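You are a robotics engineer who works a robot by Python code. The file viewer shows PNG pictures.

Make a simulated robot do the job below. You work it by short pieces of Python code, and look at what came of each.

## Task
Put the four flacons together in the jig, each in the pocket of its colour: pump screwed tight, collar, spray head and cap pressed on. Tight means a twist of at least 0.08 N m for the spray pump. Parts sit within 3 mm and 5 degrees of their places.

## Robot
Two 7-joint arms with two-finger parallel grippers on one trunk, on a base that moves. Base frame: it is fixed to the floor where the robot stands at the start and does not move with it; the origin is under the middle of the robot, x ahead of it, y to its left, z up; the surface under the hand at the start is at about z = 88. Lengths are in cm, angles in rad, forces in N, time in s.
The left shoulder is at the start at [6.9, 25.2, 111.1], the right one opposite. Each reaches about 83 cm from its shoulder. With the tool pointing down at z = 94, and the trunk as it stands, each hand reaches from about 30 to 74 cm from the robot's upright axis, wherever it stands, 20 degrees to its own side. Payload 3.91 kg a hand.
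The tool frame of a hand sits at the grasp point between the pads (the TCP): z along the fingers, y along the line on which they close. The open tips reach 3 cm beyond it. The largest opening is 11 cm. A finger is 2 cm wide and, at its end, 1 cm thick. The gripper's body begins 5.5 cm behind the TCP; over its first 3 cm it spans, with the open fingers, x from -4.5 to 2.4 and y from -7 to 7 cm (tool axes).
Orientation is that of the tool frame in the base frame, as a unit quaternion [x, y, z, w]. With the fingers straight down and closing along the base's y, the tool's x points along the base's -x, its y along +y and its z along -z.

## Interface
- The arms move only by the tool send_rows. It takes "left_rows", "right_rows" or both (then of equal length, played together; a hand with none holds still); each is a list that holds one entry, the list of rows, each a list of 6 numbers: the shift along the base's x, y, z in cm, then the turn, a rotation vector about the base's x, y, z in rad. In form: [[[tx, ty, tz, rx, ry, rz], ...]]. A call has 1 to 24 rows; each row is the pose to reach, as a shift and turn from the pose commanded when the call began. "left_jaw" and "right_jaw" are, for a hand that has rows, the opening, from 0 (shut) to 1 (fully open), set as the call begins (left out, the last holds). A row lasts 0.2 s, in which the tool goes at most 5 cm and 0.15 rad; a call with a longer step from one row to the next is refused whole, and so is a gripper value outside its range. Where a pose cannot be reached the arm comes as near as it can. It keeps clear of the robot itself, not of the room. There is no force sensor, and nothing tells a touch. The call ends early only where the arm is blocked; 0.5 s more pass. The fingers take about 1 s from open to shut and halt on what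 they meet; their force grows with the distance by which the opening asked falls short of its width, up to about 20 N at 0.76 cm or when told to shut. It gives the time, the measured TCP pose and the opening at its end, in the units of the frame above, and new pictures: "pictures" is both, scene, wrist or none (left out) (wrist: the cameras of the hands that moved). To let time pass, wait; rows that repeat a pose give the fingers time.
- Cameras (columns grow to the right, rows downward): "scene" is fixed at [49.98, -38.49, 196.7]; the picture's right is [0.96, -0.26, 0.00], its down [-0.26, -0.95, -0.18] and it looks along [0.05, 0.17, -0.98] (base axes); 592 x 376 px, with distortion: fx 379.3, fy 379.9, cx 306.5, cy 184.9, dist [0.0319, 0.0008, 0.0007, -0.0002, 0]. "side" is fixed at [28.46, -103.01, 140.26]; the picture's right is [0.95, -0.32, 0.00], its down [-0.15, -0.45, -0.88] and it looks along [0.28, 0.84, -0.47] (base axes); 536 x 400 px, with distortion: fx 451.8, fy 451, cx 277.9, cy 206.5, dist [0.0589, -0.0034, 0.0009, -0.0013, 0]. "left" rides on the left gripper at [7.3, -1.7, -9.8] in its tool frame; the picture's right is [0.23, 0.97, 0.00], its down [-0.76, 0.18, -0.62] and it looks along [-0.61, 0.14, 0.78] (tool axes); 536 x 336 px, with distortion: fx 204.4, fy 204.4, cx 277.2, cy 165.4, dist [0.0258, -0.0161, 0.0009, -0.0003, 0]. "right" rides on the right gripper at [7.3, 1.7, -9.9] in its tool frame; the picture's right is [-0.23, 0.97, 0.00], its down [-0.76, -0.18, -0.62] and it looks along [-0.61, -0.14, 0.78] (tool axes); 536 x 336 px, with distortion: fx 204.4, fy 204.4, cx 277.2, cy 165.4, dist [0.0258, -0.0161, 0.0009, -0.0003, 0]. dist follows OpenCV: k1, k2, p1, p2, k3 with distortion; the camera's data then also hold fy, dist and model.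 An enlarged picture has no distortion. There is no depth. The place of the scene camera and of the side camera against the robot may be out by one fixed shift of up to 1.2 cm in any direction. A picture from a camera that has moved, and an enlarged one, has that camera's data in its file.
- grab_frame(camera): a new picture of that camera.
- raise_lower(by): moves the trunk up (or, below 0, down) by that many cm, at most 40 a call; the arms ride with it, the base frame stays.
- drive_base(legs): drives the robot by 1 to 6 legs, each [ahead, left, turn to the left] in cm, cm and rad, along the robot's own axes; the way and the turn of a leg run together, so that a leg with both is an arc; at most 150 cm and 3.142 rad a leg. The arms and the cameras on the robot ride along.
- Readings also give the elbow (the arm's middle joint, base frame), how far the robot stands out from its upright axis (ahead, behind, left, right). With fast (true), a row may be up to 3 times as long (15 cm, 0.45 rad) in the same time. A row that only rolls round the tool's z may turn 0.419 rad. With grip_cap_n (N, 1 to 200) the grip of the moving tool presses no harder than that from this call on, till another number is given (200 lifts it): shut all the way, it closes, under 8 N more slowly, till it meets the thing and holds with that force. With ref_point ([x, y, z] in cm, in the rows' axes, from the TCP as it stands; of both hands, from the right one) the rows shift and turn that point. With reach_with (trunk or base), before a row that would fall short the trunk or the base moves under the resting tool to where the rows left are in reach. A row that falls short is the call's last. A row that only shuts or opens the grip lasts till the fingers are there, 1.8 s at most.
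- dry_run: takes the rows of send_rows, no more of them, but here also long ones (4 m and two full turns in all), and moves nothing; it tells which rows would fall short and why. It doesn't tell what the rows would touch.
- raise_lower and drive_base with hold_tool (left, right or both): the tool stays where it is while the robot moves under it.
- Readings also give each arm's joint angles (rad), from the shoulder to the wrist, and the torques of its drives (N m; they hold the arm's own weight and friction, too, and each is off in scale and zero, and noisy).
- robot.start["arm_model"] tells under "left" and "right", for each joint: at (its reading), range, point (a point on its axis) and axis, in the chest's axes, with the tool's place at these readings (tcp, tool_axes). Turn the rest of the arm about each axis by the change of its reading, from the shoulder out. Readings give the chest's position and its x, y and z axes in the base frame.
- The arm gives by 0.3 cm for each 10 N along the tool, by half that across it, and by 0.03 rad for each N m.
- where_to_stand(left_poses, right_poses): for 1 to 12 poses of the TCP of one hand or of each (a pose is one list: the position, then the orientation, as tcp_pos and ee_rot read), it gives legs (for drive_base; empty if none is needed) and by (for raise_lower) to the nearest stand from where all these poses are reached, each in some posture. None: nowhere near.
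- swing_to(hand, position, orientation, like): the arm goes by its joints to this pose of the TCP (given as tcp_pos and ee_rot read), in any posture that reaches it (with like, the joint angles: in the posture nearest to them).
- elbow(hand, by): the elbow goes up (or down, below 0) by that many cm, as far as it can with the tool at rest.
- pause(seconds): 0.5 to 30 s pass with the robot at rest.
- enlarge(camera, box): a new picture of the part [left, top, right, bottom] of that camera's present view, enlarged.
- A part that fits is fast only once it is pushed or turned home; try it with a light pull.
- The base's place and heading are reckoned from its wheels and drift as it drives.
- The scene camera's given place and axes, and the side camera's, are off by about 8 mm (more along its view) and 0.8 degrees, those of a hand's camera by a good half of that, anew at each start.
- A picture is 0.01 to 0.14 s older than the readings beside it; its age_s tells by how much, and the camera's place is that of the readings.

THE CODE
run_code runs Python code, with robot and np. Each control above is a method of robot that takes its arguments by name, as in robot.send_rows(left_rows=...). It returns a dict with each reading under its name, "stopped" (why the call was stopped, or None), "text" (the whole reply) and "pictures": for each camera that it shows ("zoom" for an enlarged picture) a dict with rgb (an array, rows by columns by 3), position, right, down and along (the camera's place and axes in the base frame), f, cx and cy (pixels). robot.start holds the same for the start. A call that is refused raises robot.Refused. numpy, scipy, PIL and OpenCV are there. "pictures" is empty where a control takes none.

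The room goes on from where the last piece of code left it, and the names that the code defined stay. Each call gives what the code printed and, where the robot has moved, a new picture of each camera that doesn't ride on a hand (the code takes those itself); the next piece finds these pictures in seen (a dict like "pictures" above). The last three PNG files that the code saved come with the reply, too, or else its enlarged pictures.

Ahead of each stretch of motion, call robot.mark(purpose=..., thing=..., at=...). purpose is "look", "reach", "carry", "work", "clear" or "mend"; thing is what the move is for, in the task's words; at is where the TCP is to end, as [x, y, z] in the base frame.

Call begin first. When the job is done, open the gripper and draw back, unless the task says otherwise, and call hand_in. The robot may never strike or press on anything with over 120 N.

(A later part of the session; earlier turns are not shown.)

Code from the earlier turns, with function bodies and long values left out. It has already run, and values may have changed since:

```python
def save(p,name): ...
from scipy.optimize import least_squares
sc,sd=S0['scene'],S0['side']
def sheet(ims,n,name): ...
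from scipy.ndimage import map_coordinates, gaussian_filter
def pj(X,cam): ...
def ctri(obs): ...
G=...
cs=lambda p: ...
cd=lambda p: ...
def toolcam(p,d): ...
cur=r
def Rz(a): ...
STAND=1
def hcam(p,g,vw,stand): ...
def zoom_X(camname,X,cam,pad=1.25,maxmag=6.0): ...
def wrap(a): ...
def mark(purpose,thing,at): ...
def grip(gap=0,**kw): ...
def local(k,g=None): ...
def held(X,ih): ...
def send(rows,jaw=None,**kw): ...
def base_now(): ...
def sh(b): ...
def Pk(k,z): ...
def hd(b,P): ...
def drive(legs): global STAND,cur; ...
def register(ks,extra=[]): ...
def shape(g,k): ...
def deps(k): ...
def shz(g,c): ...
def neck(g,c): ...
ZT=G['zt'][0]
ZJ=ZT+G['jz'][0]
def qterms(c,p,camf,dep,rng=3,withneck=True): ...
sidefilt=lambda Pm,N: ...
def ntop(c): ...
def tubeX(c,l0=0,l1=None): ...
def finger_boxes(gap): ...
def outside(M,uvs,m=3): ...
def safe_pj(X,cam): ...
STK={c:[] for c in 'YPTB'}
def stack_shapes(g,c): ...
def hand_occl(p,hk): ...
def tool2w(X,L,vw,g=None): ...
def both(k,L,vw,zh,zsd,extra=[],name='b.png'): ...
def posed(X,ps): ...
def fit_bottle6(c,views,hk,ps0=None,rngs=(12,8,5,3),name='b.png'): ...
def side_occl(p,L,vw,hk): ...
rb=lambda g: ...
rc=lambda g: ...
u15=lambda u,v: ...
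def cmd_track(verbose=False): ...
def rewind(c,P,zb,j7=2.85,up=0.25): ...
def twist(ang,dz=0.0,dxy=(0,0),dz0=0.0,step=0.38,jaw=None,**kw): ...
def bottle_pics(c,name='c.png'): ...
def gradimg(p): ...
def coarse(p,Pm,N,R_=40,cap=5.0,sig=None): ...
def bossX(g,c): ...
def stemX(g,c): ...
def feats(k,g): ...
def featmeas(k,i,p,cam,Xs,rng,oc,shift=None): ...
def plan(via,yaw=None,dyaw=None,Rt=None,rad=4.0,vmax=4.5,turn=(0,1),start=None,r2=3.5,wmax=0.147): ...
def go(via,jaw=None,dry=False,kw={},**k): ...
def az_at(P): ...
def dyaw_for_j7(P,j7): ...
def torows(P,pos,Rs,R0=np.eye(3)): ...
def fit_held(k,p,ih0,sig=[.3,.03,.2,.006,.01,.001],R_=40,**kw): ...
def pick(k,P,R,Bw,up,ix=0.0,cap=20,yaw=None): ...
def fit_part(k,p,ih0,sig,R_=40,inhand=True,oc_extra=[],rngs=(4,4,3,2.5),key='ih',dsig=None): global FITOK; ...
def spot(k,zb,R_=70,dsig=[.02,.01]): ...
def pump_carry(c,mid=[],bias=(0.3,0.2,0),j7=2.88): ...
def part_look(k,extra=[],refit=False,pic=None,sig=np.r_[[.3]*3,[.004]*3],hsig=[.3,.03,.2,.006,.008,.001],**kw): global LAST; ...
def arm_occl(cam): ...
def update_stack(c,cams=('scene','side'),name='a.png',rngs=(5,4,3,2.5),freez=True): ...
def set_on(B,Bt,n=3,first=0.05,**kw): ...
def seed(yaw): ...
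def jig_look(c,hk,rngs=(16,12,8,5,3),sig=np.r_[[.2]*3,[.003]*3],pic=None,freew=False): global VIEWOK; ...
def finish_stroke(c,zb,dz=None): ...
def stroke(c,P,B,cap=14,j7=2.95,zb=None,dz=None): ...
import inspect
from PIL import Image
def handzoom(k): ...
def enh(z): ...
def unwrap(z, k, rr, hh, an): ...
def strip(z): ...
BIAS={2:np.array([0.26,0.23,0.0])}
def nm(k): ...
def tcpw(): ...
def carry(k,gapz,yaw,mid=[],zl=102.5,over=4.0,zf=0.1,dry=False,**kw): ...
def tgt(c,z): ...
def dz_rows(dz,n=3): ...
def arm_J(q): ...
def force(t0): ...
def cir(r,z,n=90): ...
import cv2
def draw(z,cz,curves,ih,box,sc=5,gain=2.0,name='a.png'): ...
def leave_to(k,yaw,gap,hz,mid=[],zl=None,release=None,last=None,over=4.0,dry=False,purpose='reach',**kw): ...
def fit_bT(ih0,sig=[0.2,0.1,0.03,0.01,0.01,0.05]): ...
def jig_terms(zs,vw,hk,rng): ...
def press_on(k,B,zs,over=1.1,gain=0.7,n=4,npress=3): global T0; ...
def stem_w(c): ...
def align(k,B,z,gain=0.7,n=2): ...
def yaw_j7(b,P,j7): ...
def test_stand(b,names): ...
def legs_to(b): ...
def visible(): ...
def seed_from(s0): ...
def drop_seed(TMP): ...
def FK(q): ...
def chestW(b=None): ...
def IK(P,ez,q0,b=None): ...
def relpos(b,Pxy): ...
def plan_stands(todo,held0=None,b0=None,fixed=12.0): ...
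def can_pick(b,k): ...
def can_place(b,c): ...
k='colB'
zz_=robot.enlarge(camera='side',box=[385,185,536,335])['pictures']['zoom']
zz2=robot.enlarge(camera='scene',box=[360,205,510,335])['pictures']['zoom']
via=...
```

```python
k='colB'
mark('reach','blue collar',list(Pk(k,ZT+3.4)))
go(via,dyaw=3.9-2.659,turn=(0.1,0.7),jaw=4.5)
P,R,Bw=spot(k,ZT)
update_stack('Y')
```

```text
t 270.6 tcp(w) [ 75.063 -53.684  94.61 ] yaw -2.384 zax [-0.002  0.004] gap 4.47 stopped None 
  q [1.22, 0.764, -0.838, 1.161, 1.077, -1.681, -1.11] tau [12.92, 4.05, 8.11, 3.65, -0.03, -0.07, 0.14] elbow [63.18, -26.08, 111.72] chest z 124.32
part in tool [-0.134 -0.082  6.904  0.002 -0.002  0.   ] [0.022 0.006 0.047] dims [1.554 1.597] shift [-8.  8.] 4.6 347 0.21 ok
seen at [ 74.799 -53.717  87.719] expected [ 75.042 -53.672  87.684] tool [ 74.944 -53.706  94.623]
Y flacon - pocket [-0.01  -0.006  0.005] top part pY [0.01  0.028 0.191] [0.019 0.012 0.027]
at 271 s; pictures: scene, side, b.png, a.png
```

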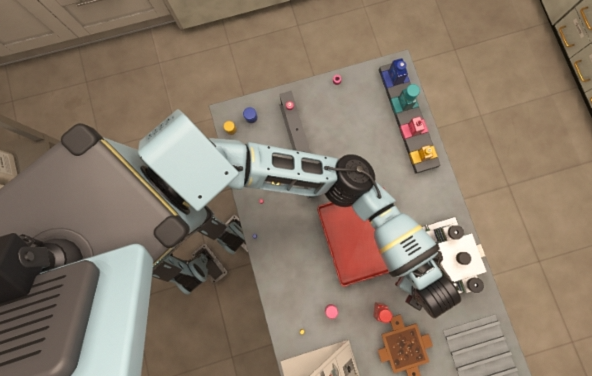

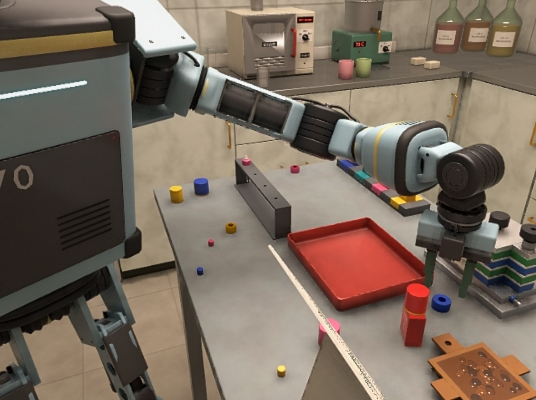

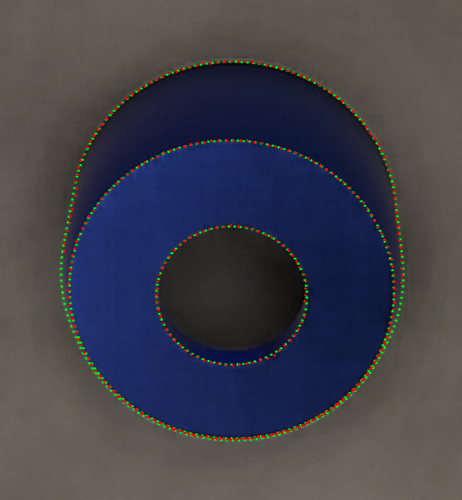

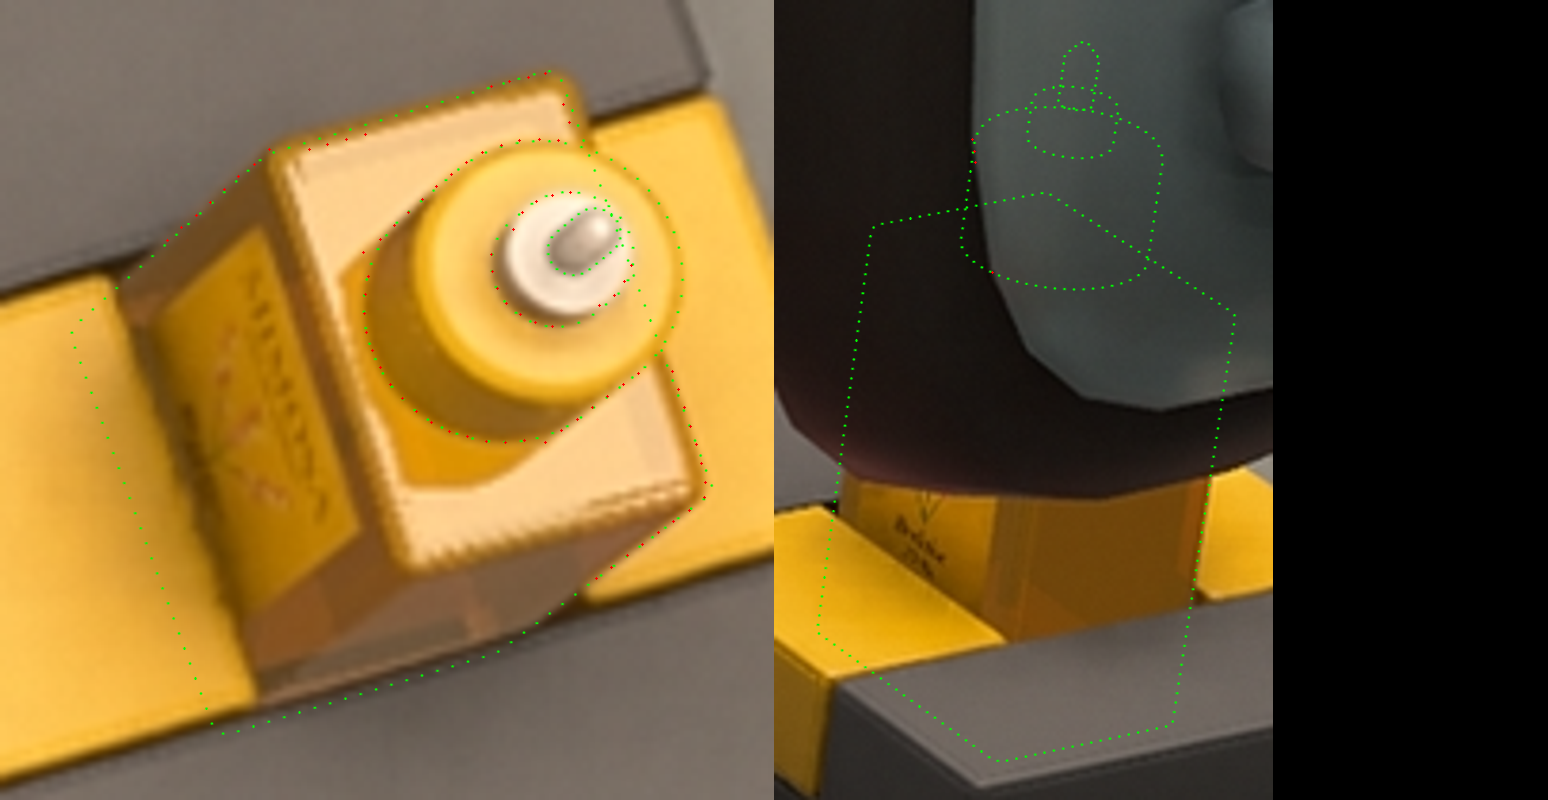

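```python
assert FITOK
STK['Y']=[('pY',0.14)]
pick(k,P,R,Bw,0.4,ix=0.0,cap=20); assert FITOK and cur['left_finger_gap']>2.6
BIAS[3]=np.array([0.36,0.2,-0.1])
kw_=dict(over=5.0,zl=104,mid=[[78,-15,106]],turn=(0.25,0.85))
carry(k,0.12+1.3+0.55,3.35,dry=True,**kw_)
carry(k,0.12+1.3+0.55,3.35,**kw_)
P,B,Ro=part_look(k,refit=True); print(VIEWOK,FITOK)
```

```text
t 271.6 tcp(w) [ 74.804 -53.778  91.23 ] yaw -2.384 zax [-0.002  0.004] gap 4.47 stopped None 
  q [1.189, 0.749, -0.88, 1.117, 1.077, -1.597, -1.119] tau [12.89, 4.36, 8.0, 3.67, -0.06, -0.01, 0.05] elbow [62.98, -26.34, 110.82] chest z 124.31
t 272.2 tcp(w) [ 74.795 -53.788  91.23 ] yaw -2.384 zax [-0.002  0.004] gap 2.97 stopped None 
  q [1.189, 0.75, -0.88, 1.117, 1.077, -1.597, -1.119] tau [13.17, 4.9, 8.22, 3.43, -0.05, -0.01, 0.09] elbow [62.98, -26.34, 110.82] chest z 124.31
part in tool [ 0.062  0.021  3.313  0.002 -0.002  0.   ] [0.01  0.005 0.014] dims [1.554 1.597] shift [ 0. -1.] 4.0 305 0.19 ok
[[ 74.79 -53.79 104.  ]
 [ 78.   -15.   106.  ]
 [ 88.58   5.42 106.04]
 [ 88.58   5.42 101.04]]
20 rows: every row is in reach
[[ 74.79 -53.79 104.  ]
 [ 78.   -15.   106.  ]
 [ 88.58   5.42 106.04]
 [ 88.58   5.42 101.04]]
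t 276.6 tcp(w) [ 88.472   5.392 100.89 ] yaw -2.930 zax [-0.001  0.006] gap 2.97 stopped None 
  q [1.131, 1.899, -1.494, 1.002, 2.059, -1.234, -2.852] tau [-0.47, 11.76, 7.25, -0.69, -0.01, -0.01, 0.14] elbow [59.26, 4.43, 129.05] chest z 124.21
v114 [ 0.055 -0.507 -0.345 -0.01  -0.003 -0.004] seed [ 0.063 -0.477 -0.038] inliers 195 226 ok [('jrB', 66, 0.26), ('jlT', 22, 0.22), ('jrT', 69, 0.23), ('jrP', 72, 0.11), ('qP', 43, 0.43), ('qT', 54, 0.46), ('qB', 40, 0.54)]
part in tool [ 0.063  0.017  3.309  0.001 -0.002  0.   ] [0.01  0.005 0.014] dims [1.554 1.597] shift [-1.  0.] 4.2 304 0.23 ok
tool [ 88.829   5.729 100.999] yaw -2.9318 | part bottom [88.853  5.752 97.689] axis [ 0.014 -0.007] yaw -2.9318 | target - part [ 0.153 -0.136]
bottom above shoulder 2.037
True True
at 277 s; pictures: scene, side, c.png, b.png
```

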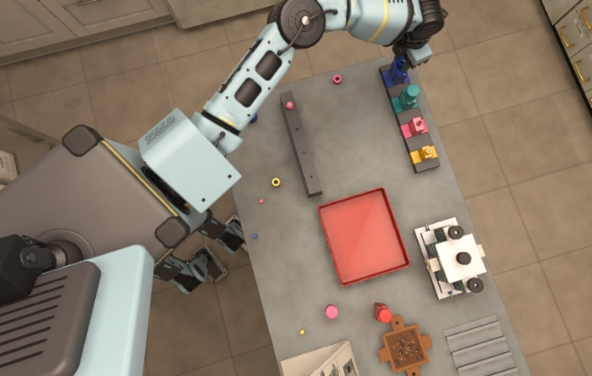

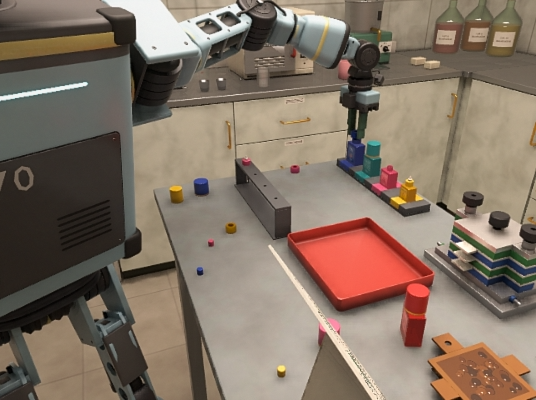

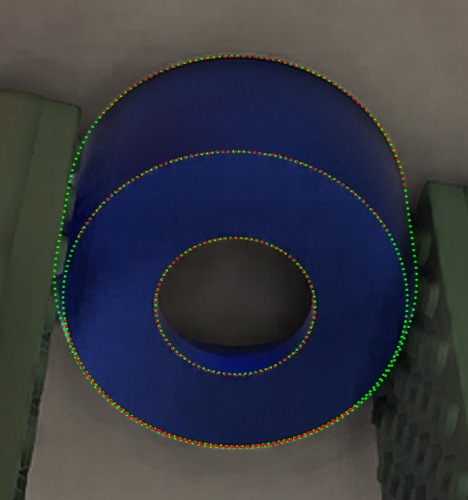

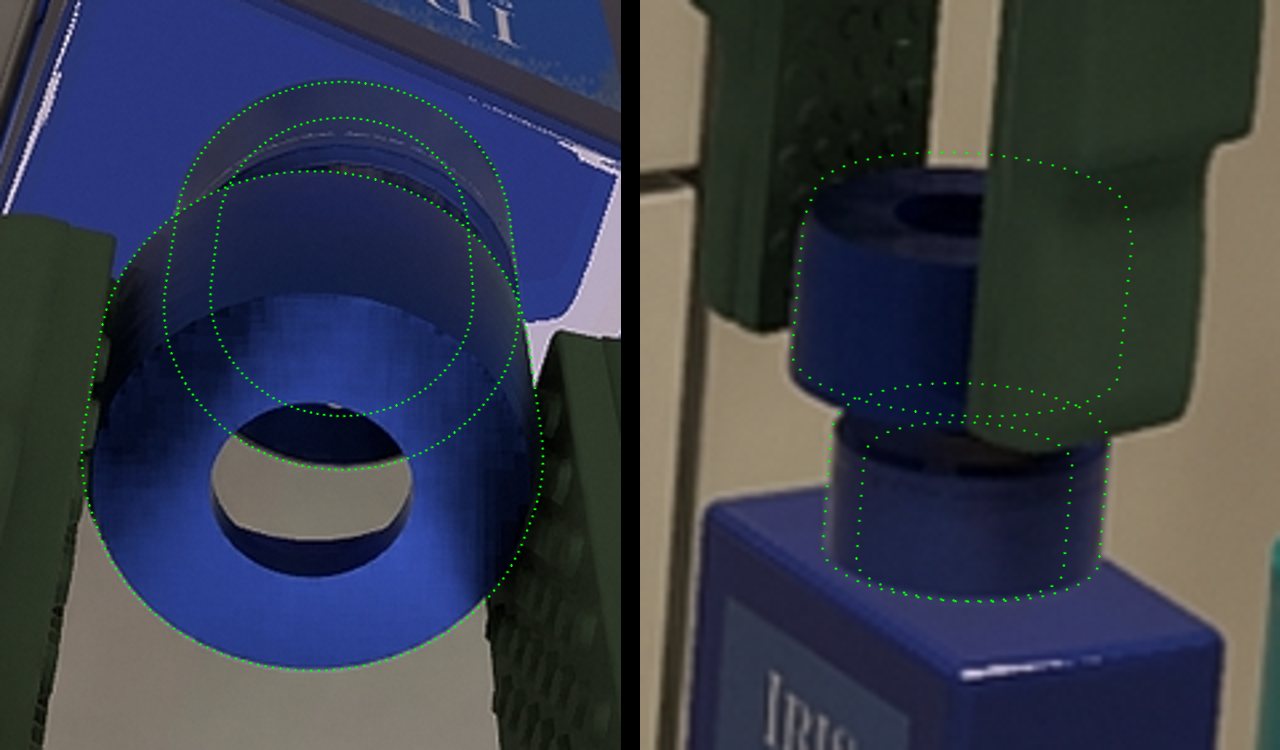

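```python
align(k,B,1.78,gain=0.75)
P,B,Ro=part_look(k,refit=True); print(VIEWOK,FITOK)
```

```text
t 277.4 tcp(w) [ 88.811   5.448 100.76 ] yaw -2.930 zax [-0.001  0.006] gap 2.97 stopped None 
  q [1.133, 1.887, -1.497, 0.984, 2.063, -1.234, -2.857] tau [-0.54, 11.97, 7.01, -0.99, -0.15, 0.05, 0.08] elbow [59.24, 4.35, 128.67] chest z 124.21
v115 [-0.04  -0.533 -0.453 -0.015 -0.007 -0.004] seed [ 0.057 -0.5   -0.276] inliers 183 207 ok [('jrB', 66, 0.42), ('jrT', 69, 0.12), ('jrP', 72, 0.1), ('qP', 43, 0.34), ('qT', 53, 0.63), ('qB', 33, 0.64)]
part in tool [ 0.063  0.018  3.307  0.001 -0.002  0.   ] [0.009 0.005 0.013] dims [1.554 1.597] shift [-1.  0.] 3.9 318 0.22 ok
tool [ 89.165   5.705 100.825] yaw -2.9321 | part bottom [89.173  5.728 97.518] axis [ 0.019 -0.007] yaw -2.9321 | target - part [-0.167 -0.112]
bottom above shoulder 1.866
True True
at 277 s; pictures: scene, side, b.png
```

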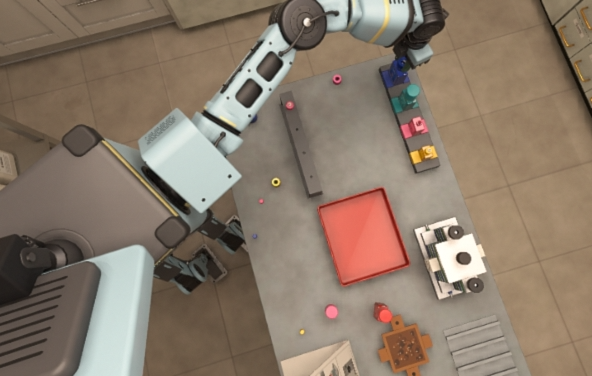

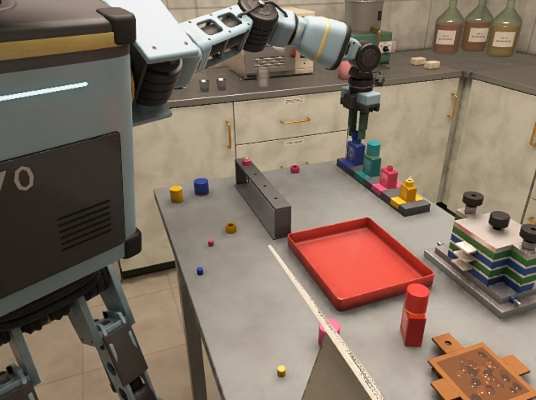

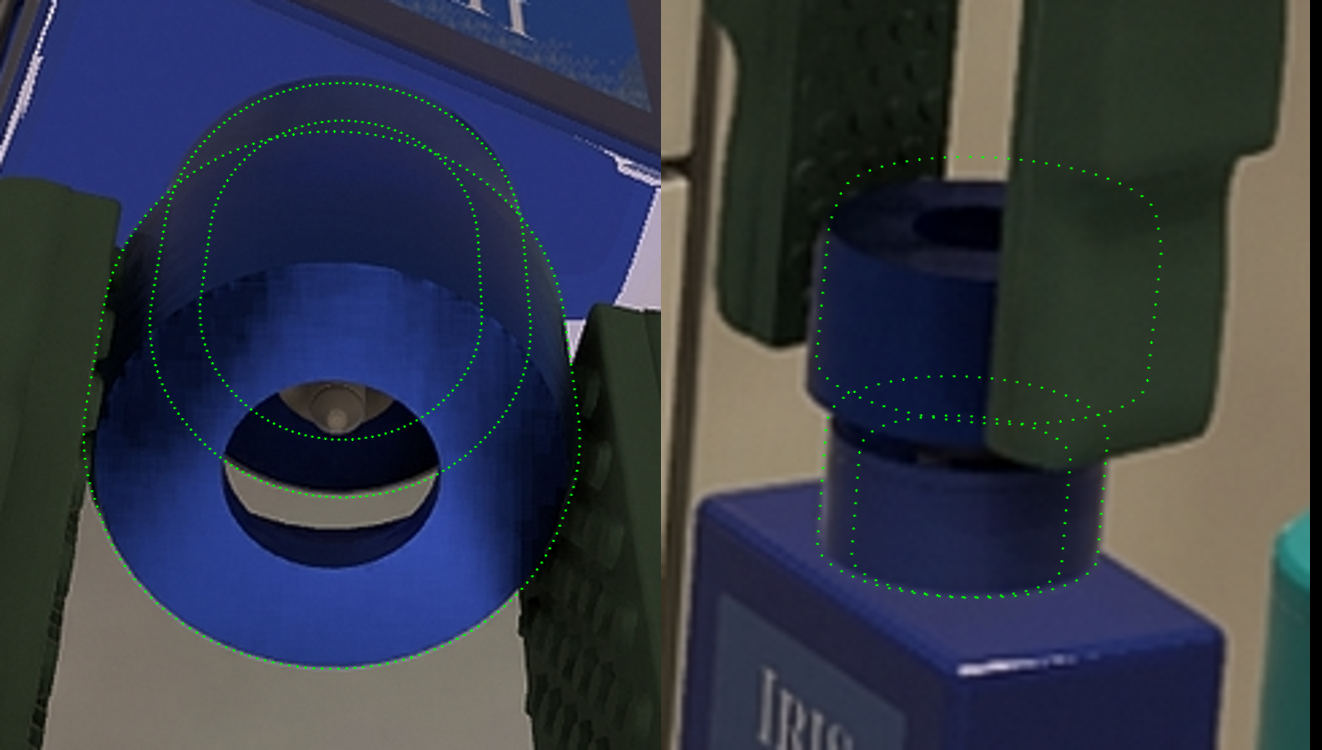

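```python
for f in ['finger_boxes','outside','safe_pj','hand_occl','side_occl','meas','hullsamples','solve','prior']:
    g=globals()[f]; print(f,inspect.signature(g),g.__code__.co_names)
fbx=finger_boxes(cur['left_finger_gap']) if finger_boxes.__code__.co_argcount else finger_boxes()
print([np.round(np.r_[x.min(0),x.max(0)],2) for x in fbx])
print([ (x.shape,np.round(x.min(0),2),np.round(x.max(0),2)) for x in stack_shapes(G,'B')])
```

```text
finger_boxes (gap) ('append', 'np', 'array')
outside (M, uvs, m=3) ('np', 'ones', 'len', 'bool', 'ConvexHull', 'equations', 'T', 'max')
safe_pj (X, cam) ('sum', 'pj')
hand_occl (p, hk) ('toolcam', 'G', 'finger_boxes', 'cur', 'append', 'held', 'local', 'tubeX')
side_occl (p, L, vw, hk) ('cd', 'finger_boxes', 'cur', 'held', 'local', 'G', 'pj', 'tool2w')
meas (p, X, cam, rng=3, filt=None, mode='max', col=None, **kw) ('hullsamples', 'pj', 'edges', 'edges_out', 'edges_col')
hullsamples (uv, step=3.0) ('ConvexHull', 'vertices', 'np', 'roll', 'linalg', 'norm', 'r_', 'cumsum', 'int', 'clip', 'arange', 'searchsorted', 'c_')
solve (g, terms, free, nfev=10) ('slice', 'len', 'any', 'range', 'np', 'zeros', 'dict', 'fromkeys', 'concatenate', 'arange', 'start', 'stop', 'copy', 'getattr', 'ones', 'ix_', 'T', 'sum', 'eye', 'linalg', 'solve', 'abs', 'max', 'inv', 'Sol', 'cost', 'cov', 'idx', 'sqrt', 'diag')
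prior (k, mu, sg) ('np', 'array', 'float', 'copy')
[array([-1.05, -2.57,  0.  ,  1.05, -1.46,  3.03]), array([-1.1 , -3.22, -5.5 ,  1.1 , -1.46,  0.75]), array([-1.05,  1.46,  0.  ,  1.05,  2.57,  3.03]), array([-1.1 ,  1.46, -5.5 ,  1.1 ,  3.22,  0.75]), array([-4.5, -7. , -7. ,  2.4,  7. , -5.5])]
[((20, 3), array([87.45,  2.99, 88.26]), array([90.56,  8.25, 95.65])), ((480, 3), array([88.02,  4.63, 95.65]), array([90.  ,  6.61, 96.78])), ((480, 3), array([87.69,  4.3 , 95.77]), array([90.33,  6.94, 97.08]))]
at 277 s; pictures: none, as the robot has not moved
```

```python
from scipy.spatial import ConvexHull
def sil(X,cam,step=2.5):
    uv=pj(X,cam); v=ConvexHull(uv).vertices; a=uv[v]; b=np.roll(a,-1,0); A3=X[v]; B3=np.roll(A3,-1,0)
    l=np.linalg.norm(b-a,axis=1); cum=np.r_[0,np.cumsum(l)]; s=np.arange(step/2,cum[-1],step); i=np.searchsorted(cum,s,side='right')-1; t=((s-cum[i])/l[i])[:,None]
    X3=A3[i]*(1-t)+B3[i]*t; d=(b-a)[i]/l[i,None]; N=np.c_[d[:,1],-d[:,0]]
    U=pj(X3,cam); N*=np.sign(((U-uv.mean(0))*N).sum(1))[:,None]
    return X3,U,N
def edge_at(p,U,N,rng):
    if 'SM' not in p: p['SM']=np.stack([gaussian_filter(np.sqrt(p['rgb'][...,i].astype(float)+4)*16,0.9) for i in range(3)],-1)
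    im=p['SM']; t=np.arange(-rng-1,rng+1.01,0.5); Q=U[:,None,:]+t[None,:,None]*N[:,None,:]; Tn=np.c_[-N[:,1],N[:,0]]
    pr=sum(np.stack([map_coordinates(im[...,i],[(Q+o*Tn[:,None,:])[...,1],(Q+o*Tn[:,None,:])[...,0]],order=1,mode='nearest') for i in range(3)],-1) for o in (-1,0,1))/3
    g=pr[:,2:]-pr[:,:-2]; gm=g.mean(-1,keepdims=True); g=np.sqrt((gm[...,0]**2)+3*((g-gm)**2).mean(-1)); tt=t[1:-1]
    gw=g*np.exp(-0.5*(tt/(rng*1.2))**2); j=np.clip(gw[:,1:-1].argmax(1)+1,1,len(tt)-2); r=np.arange(len(U))
    y0,y1,y2=g[r,j-1],g[r,j],g[r,j+1]; den=y0-2*y1+y2; off=np.where(den<-1e-6,0.5*(y0-y2)/np.where(den<-1e-6,den,-1),0)
    ok=(y1>1.5)&(y1>=y0)&(y1>=y2)&(U[:,0]>rng+2)&(U[:,1]>rng+2)&(U[:,0]<im.shape[1]-rng-3)&(U[:,1]<im.shape[0]-rng-3)
    return U+(tt[j]+0.5*np.clip(off,-1,1))[:,None]*N,ok
def notin(U,hs,m):
    ok=np.ones(len(U),bool)
    for uv in hs:
        E=ConvexHull(uv).equations; ok&=(U@E[:,:2].T+E[:,2]).max(1)>m
    return ok
def shcam(cam,d): c2=dict(cam); c2['o']=cam['o']+d; return c2
def joint(k,P,B,name='b.png',sp=(0.15,0.15,0.2),verbose=True):
    c=k[-1]; vw,L,zh,zsd=LAST
    ch=hcam(zh,G,vw,STAND); cS=cd(zsd)
    Hx=tool2w(held(local(k),G['ih']),L,vw); FB=[tool2w(x,L,vw) for x in finger_boxes(cur['left_finger_gap'])[:4]]
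    SS=stack_shapes(G,c); q=G['q'+c]
    tops=[SS[-1]] if len(SS)<=3 else [SS[3]]          # neck, ring or collar
    if k[0]=='h': tops=tops+[cir(0.675,shz(G,c)+STK[c][-1][1]+1.6)+np.r_[q[:2],0]+np.array([0,0,0])]
    Hfull=np.vstack([Hx,tool2w(held(cir(G['d'+k][0]+0.02,0.0),G['ih']),L,vw)]) if k.startswith('cap') else Hx
    rS,dS=cS['R'][0],cS['R'][1]; dep=lambda X: ((X.mean(0)-cS['o'])@cS['R'][2])
    x=np.zeros(5)
    for rh,rs_ in ((14,6),(8,4),(4,3),(3,2.5)):
        d=x[:3]; e=x[3]*rS+x[4]*dS; TT=[]
        c1=shcam(ch,d); och=[pj(X+d,c1) for X in [Hfull]+FB]
        for X in tops:
            X3,U,N=sil(X,c1,3.0); M,ok=edge_at(zh,U,N,rh); ok&=notin(U,och,4)&notin(M,och,2); TT.append(('h',X3[ok],M[ok],N[ok],0.6))
        ocf=[pj(X+d+e,cS) for X in FB if dep(X)<dep(Hx)+0.8]
        X3,U,N=sil(Hx+d+e,cS,1.5); M,ok=edge_at(zsd,U,N,rs_); ok&=notin(U,ocf,2.5); TT.append(('p',X3[ok]-d-e,M[ok],N[ok],0.5))
        ocs=ocf+[pj(Hfull+d+e,cS)]
        X3,U,N=sil(tops[0]+e,cS,1.5); M,ok=edge_at(zsd,U,N,min(rs_,4)); ok&=notin(U,ocs,2.5); TT.append(('s',X3[ok]-e,M[ok],N[ok],0.5))
        X3,U,N=sil(SS[0]+e,cS,2.5); M,ok=edge_at(zsd,U,N,min(rs_,4)); ok&=notin(U,ocs+[pj(tops[0]+e,cS)],2.5)&(X3[:,2]>shz(G,c)-1.5); TT.append(('s',X3[ok]-e,M[ok],N[ok],0.8))
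        def rr(x,T_):
            t,X3,M,N,sg=T_; d=x[:3]; e=x[3]*rS+x[4]*dS
            if not len(X3): return np.zeros(0)
            U=pj(X3,shcam(ch,d)) if t=='h' else pj(X3+e+(d if t=='p' else 0),cS)
            return ((U-M)*N).sum(1)/sg
        def f(x):
            out=[]
            for T_ in TT:
                r=rr(x,T_); s=max(1.0,rh/4); out.append(np.sign(r)*s*np.sqrt(np.log1p((r/s)**2))*min(1,np.sqrt(25/max(len(r),1))))
            return np.r_[np.concatenate(out),x[:3]/np.array(sp),x[3:]/0.07]
        s=least_squares(f,x,diff_step=None,x_scale=0.05); x=s.x
    sdv_=np.sqrt(np.diag(np.linalg.inv(s.jac.T@s.jac))); d=x[:3]; e=x[3]*rS+x[4]*dS
    B2=B+d; P2=P+d
    print('joint: shift',np.round(d,3),'+-',np.round(sdv_[:3],3),'side',np.round(x[3:],3),[(T_[0],len(T_[1]),round(float(np.median(np.abs(rr(x,T_))))*T_[4],2) if len(T_[1]) else None) for T_ in TT])
    print('   target - part',np.round(q[:2]-B2[:2],3),'bottom above shoulder %.3f'%(B2[2]-shz(G,c)))
    ims=[]
    for p_,cam_,Xs,tag in ((zh,shcam(ch,d),[Hx+d]+tops,'h'),(zsd,cS,[Hx+d+e,tops[0]+e],'ps')):
        uv=np.vstack([pj(X,cam_) for X in Xs]); lo=np.maximum(np.floor(uv.min(0))-14,0).astype(int); hi=np.minimum(np.ceil(uv.max(0))+14,p_['rgb'].shape[1::-1]).astype(int)
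        sc_=620/max(hi-lo); a=np.clip(255*(p_['rgb'][lo[1]:hi[1],lo[0]:hi[0]]/255.)**0.75,0,255).astype(np.uint8); a=cv2.resize(a,None,fx=sc_,fy=sc_,interpolation=cv2.INTER_CUBIC)
        for X in Xs:
            for u,v in sil(X,cam_,9/sc_)[1]: cv2.circle(a,(int(round((u-lo[0]+.5)*sc_-.5)),int(round((v-lo[1]+.5)*sc_-.5))),1,(0,255,0),-1)
        for T_ in TT:
            if T_[0] in tag:
                for u,v in T_[2]: cv2.circle(a,(int(round((u-lo[0]+.5)*sc_-.5)),int(round((v-lo[1]+.5)*sc_-.5))),1,(255,0,0),-1)
        ims.append(Image.fromarray(a))
    sheet(ims,2,name)
    return P2,B2
P2,B2=joint(k,P,B)
```

```text
joint: shift [-0.135 -0.068 -0.234] +- [0.004 0.004 0.009] side [ 0.01  -0.032] [('h', 52, 0.07), ('p', 63, 0.21), ('s', 59, 0.13), ('s', 38, 0.62)]
   target - part [-0.032 -0.044] bottom above shoulder 1.632
at 277 s; pictures: b.png
```

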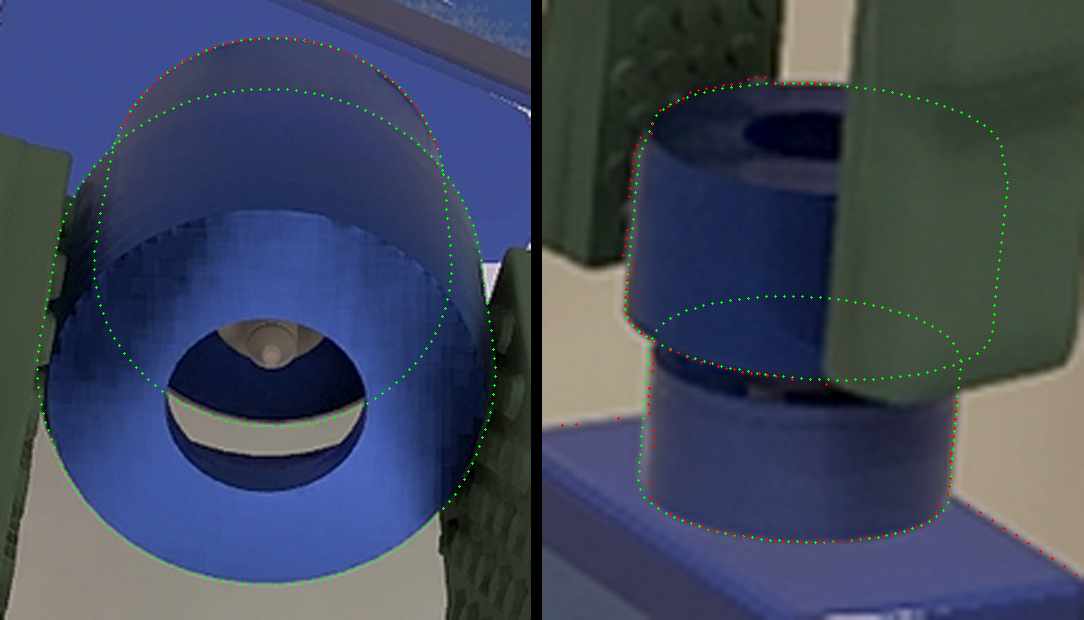

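```python
def look(k,refit=True,**kw):
    P,B,Ro=part_look(k,refit=refit,**kw); ok=(VIEWOK,FITOK)
    P,B=joint(k,P,B); print('view/fit ok',ok); return P,B,Ro
press_on(k,B2,0.13,over=1.1,gain=0.5)
P,B,Ro=part_look(k,refit=True); print(VIEWOK,FITOK)
```

```text
t 279.1 tcp(w) [88.672  5.426 99.13 ] yaw -2.930 zax [ 0.01  -0.001] gap 2.97 stopped None 
  q [1.148, 1.864, -1.56, 0.965, 2.098, -1.187, -2.876] tau [-1.71, 6.47, -0.74, 0.26, -0.54, -0.18, 0.1] elbow [59.96, 3.72, 127.83] chest z 124.31
force est [-0.7 -1.8 23.2] by j1,j3 8.6 27.2
v116 [-0.098 -0.609 -0.368 -0.016 -0.003 -0.006] seed [ 0.015 -0.514 -0.354] inliers 191 209 ok [('jrB', 67, 0.41), ('jrT', 70, 0.15), ('jrP', 73, 0.11), ('qP', 35, 0.45), ('qT', 53, 0.51), ('qB', 28, 1.12)]
part in tool [ 0.068  0.02   3.297 -0.001 -0.003  0.   ] [0.009 0.005 0.013] dims [1.554 1.597] shift [0. 0.] 4.2 332 0.24 ok
tool [89.093  5.739 99.215] yaw -2.9287 | part bottom [89.136  5.726 95.917] axis [0.011 0.002] yaw -2.9287 | target - part [-0.13 -0.11]
bottom above shoulder 0.265
True True
at 279 s; pictures: scene, side, b.png
```

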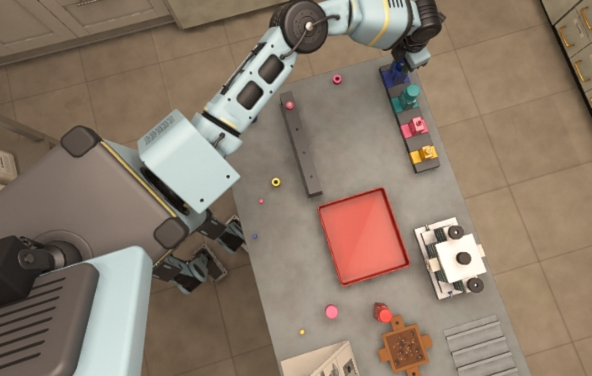

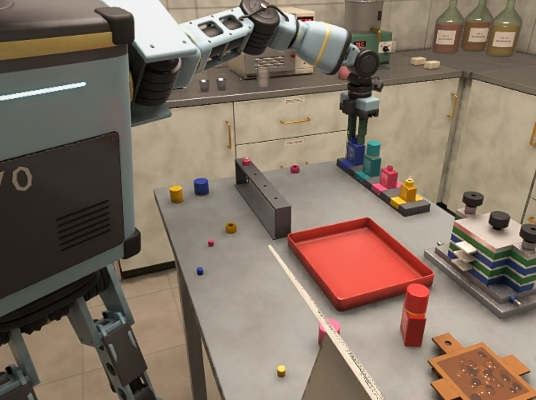

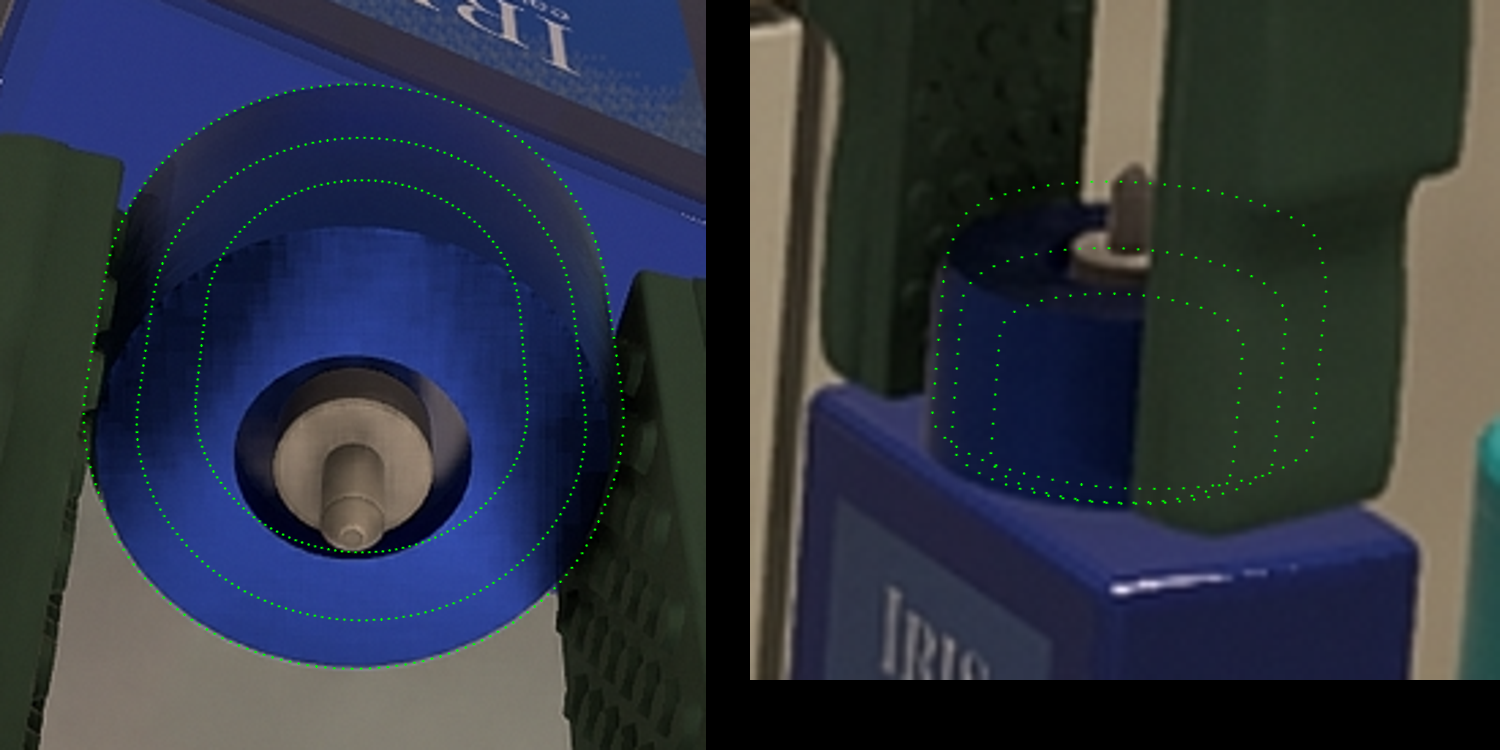

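```python
def pull_test(k,up):
    """ease off and lift a few mm; compare the hand picture before and after"""
    z0=tcpw()[2]; za=LAST[2]
    Lh=robot.grab_frame(camera='left')['pictures']['left']; cam0=toolcam(Lh,G['c_left'])
    X=held(np.vstack([local(k),cir(3.0,-0.3 if k[0]!='h' else -2.0)]),G['ih'])
    za=zoom_X('left',X,cam0); q=G['q'+k[-1]]
    Xs=np.array([[q[0]-3,q[1]-3,ZJ-0.5],[q[0]+3,q[1]+3,shz(G,k[-1])+4.5]])
    sa=zoom_X('side',Xs,cd(sd),pad=1.05)
    send(dz_rows(up,3)); force(T0)
    zb=zoom_X('left',X,cam0); sb=zoom_X('side',Xs,cd(sd),pad=1.05)
    f=lambda p: Image.fromarray(np.clip(255*(p['rgb']/255.)**0.75,0,255).astype(np.uint8))
    a,b=f(za),f(zb); c_,d_=f(sa),f(sb); w=sa['rgb'].shape[1]; box=(w//2-120,0,w//2+120,sa['rgb'].shape[0])
    out=Image.new('RGB',(a.width+480,2*a.height)); out.paste(a,(0,0)); out.paste(b,(0,a.height)); out.paste(c_.crop(box),(a.width,100)); out.paste(d_.crop(box),(a.width+240,100)); out.save('c.png')
    rise=tcpw()[2]-z0; print('tool rose',round(rise,2)); return rise
rise=pull_test(k,1.35)
```

```text
t 280.1 tcp(w) [88.852  5.419 99.49 ] yaw -2.932 zax [0.002 0.   ] gap 2.97 stopped None 
  q [1.143, 1.871, -1.539, 0.977, 2.082, -1.203, -2.866] tau [-0.22, 11.75, 7.38, -1.94, -0.03, -0.06, 0.09] elbow [59.52, 3.91, 128.14] chest z 124.22
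force est [-0.2 -0.2 -1. ] by j1,j3 -2.4 -1.3
tool rose 0.36
at 280 s; pictures: scene, side, c.png
```

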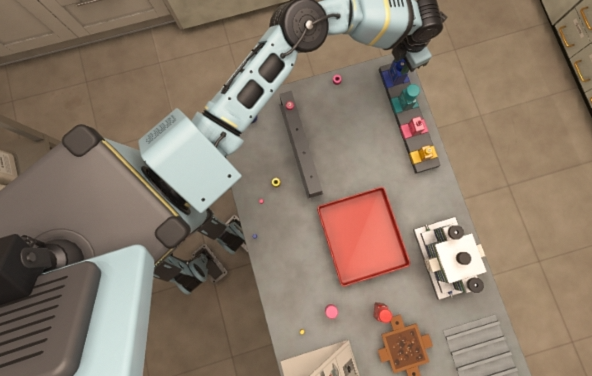

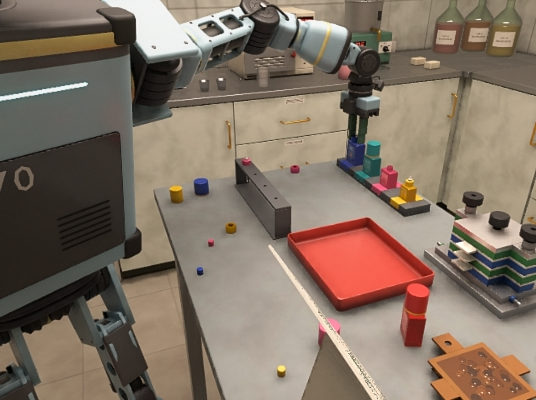

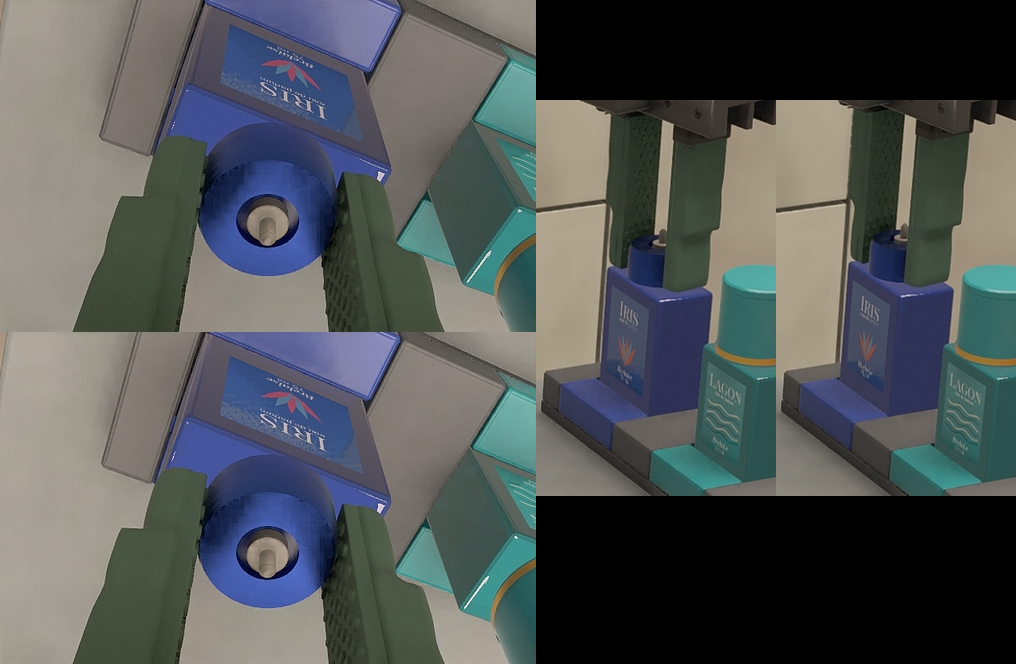

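```python
send(dz_rows(-0.38,2))
STK['B'].append(('colB',0.125))
def pre_drive(Pw,yaw,bn):
    b0=base_now(); a=b0[2]-bn[2]
    p=Rz(a)@(np.array(Pw)-np.r_[bn[0],bn[1],0])+np.r_[b0[:2],0]; return p,yaw+a
bn=(7.5,-19.5,-0.95); k='hB'
H,yw=pre_drive(Pk(k,94.6),2.45,bn); print(H,yw)
P0=tcpw()
via=[[P0[0],P0[1],105.0],[62,-28,104],[H[0]+3,H[1]-1,98.5],list(H)]
go(via,yaw=yw,turn=(0.2,0.9),dry=True)
mark('clear','blue collar',[P0[0],P0[1],105]); grip(4.4); assert cur['left_finger_gap']>4.0
mark('reach','blue spray head',list(Pk(k,ZT+3.3)))
go(via,yaw=yw,turn=(0.2,0.9),jaw=4.0)
update_stack('B'); update_stack('Y',name='b.png')
print(legs_to(bn))
```

```text
t 280.7 tcp(w) [88.622  5.405 99.22 ] yaw -2.932 zax [0.004 0.   ] gap 2.97 stopped None 
  q [1.145, 1.871, -1.55, 0.979, 2.087, -1.194, -2.866] tau [-0.26, 10.57, 6.81, -0.92, -0.04, -0.13, 0.01] elbow [59.95, 4.21, 128.29] chest z 124.23
[ 39.195 -40.749  94.6  ] 2.3459709622867573
20 rows: every row is in reach
t 281.3 tcp(w) [88.611  5.455 99.12 ] yaw -2.932 zax [0.004 0.   ] gap 4.46 stopped None 
  q [1.145, 1.869, -1.553, 0.977, 2.089, -1.192, -2.868] tau [-0.44, 10.85, 7.02, -1.45, -0.04, -0.16, -0.02] elbow [59.92, 3.96, 128.01] chest z 124.23
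t 285.7 tcp(w) [ 39.186 -40.611  94.52 ] yaw 2.347 zax [0.003 0.001] gap 3.96 stopped None 
  q [1.044, 0.827, -1.215, 2.457, 1.086, -1.799, -1.396] tau [7.39, 1.94, 7.09, 3.58, -0.1, -0.03, 0.0] elbow [62.51, -22.32, 108.19] chest z 124.28
B flacon - pocket [ 0.009 -0.037 -0.017] top part colB [-0.011  0.016  0.141] [0.01  0.012 0.006]
Y flacon - pocket [ 0.029  0.009 -0.012] top part pY [0.008 0.01  0.163] [0.011 0.011 0.007]
[[-7.898123160286438, 0.6745959971857853, 0.0], [0.0, 0.0, 0.1040290377132429]]
at 286 s; pictures: scene, side, a.png, b.png
```

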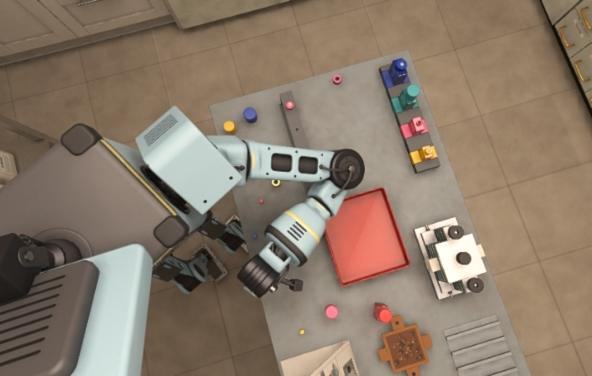

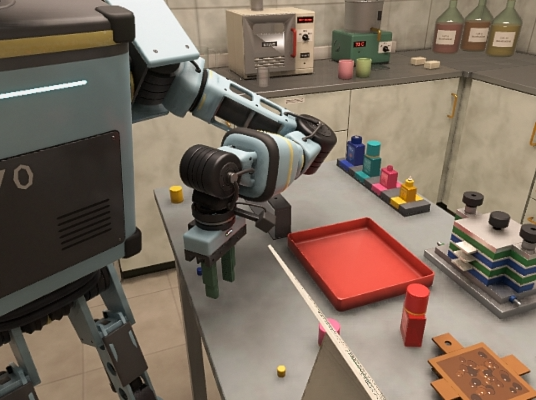

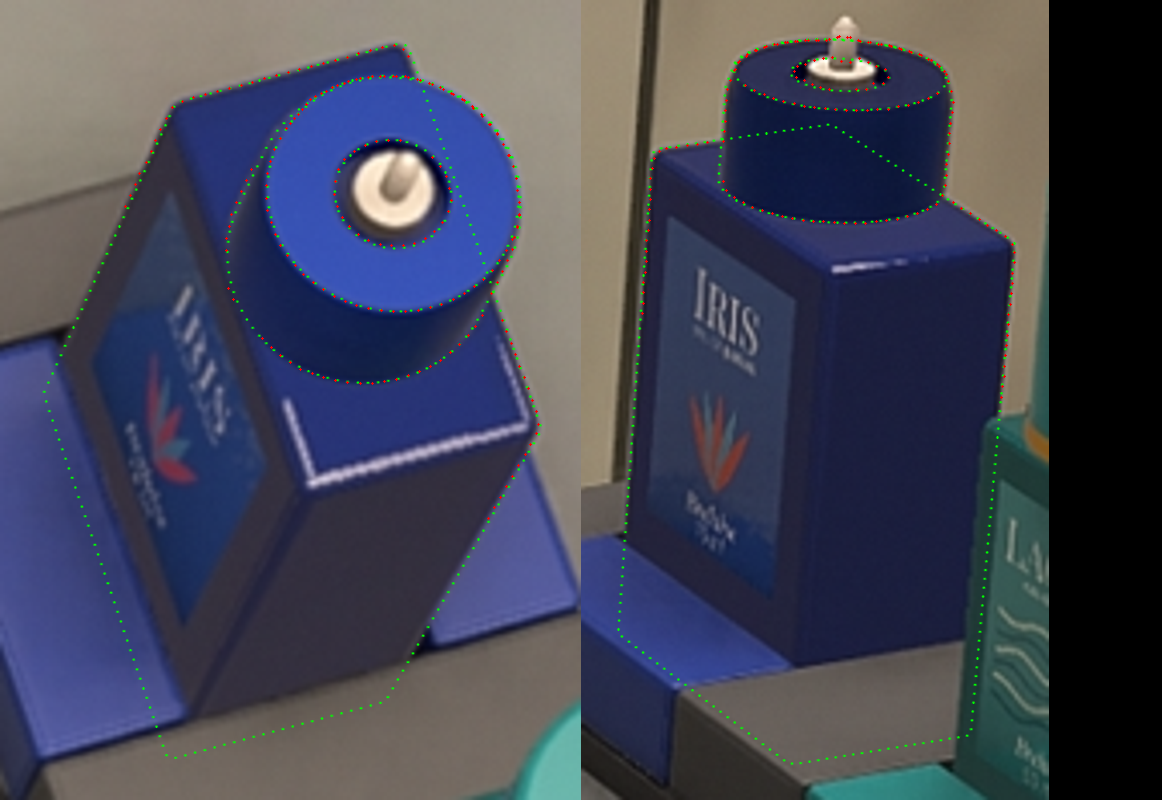

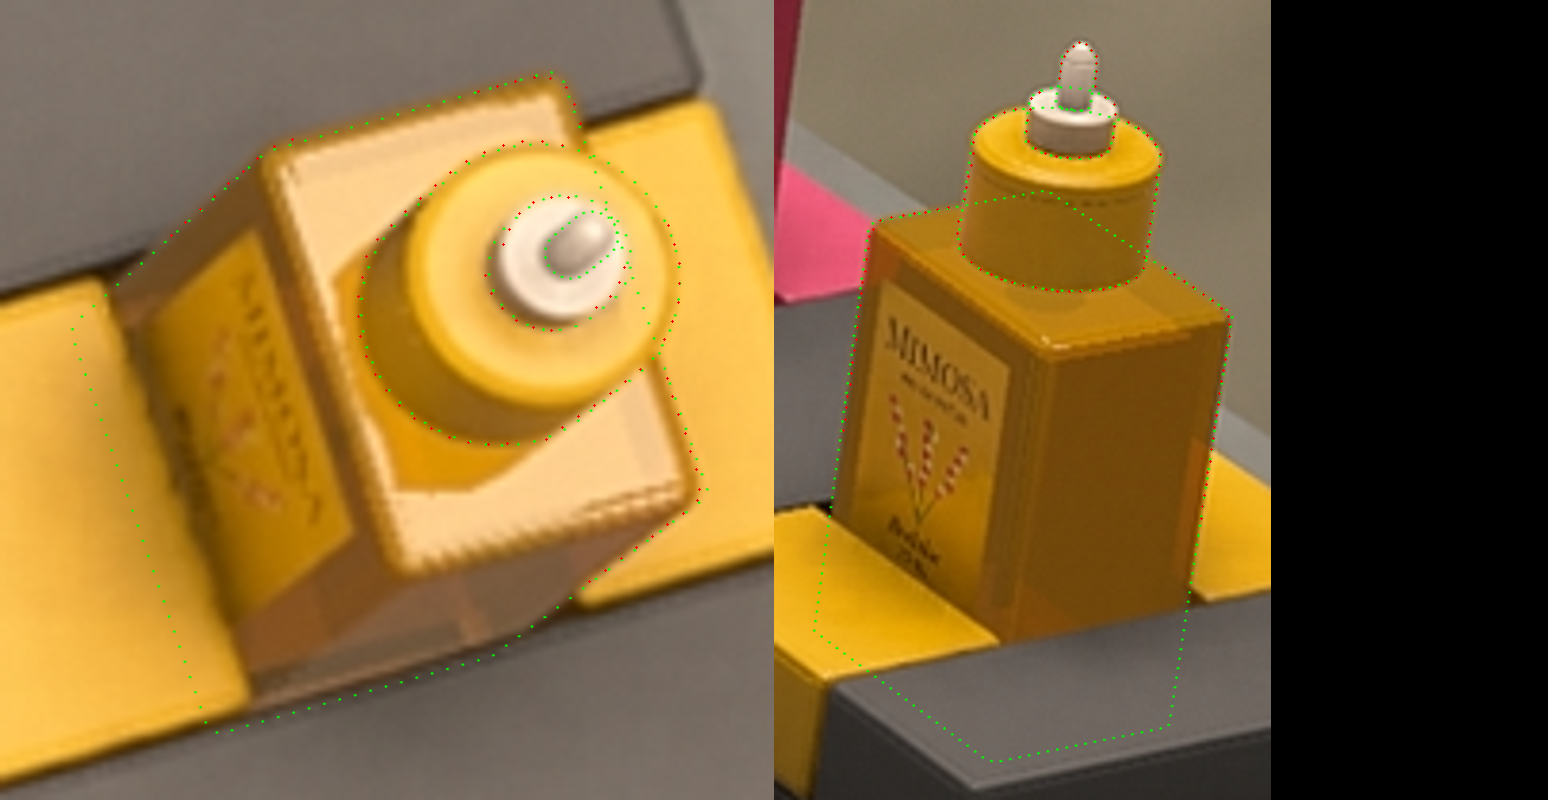

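```python
drive(legs_to(bn)); print(STAND,base_now(),sh(base_now()))
LOOSE=['pP','colY','colP','hP','hB','hY','capY','capB','capP']
visible()
```

```text
t 287.6 tcp(w) [ 37.239 -30.222  94.54 ] yaw 2.450 zax [0.003 0.003] gap 3.96 stopped None 
  q [1.042, 0.827, -1.215, 2.457, 1.086, -1.798, -1.398] tau [7.98, 2.29, 7.02, 3.35, -0.12, -0.1, 0.05] elbow [58.41, -9.07, 108.02] chest z 124.33
[6.88, -19.24, -0.965] None
4 [  6.941 -19.405  -0.948] [28.752 -6.574]
at 288 s; pictures: scene, side, a.png
```

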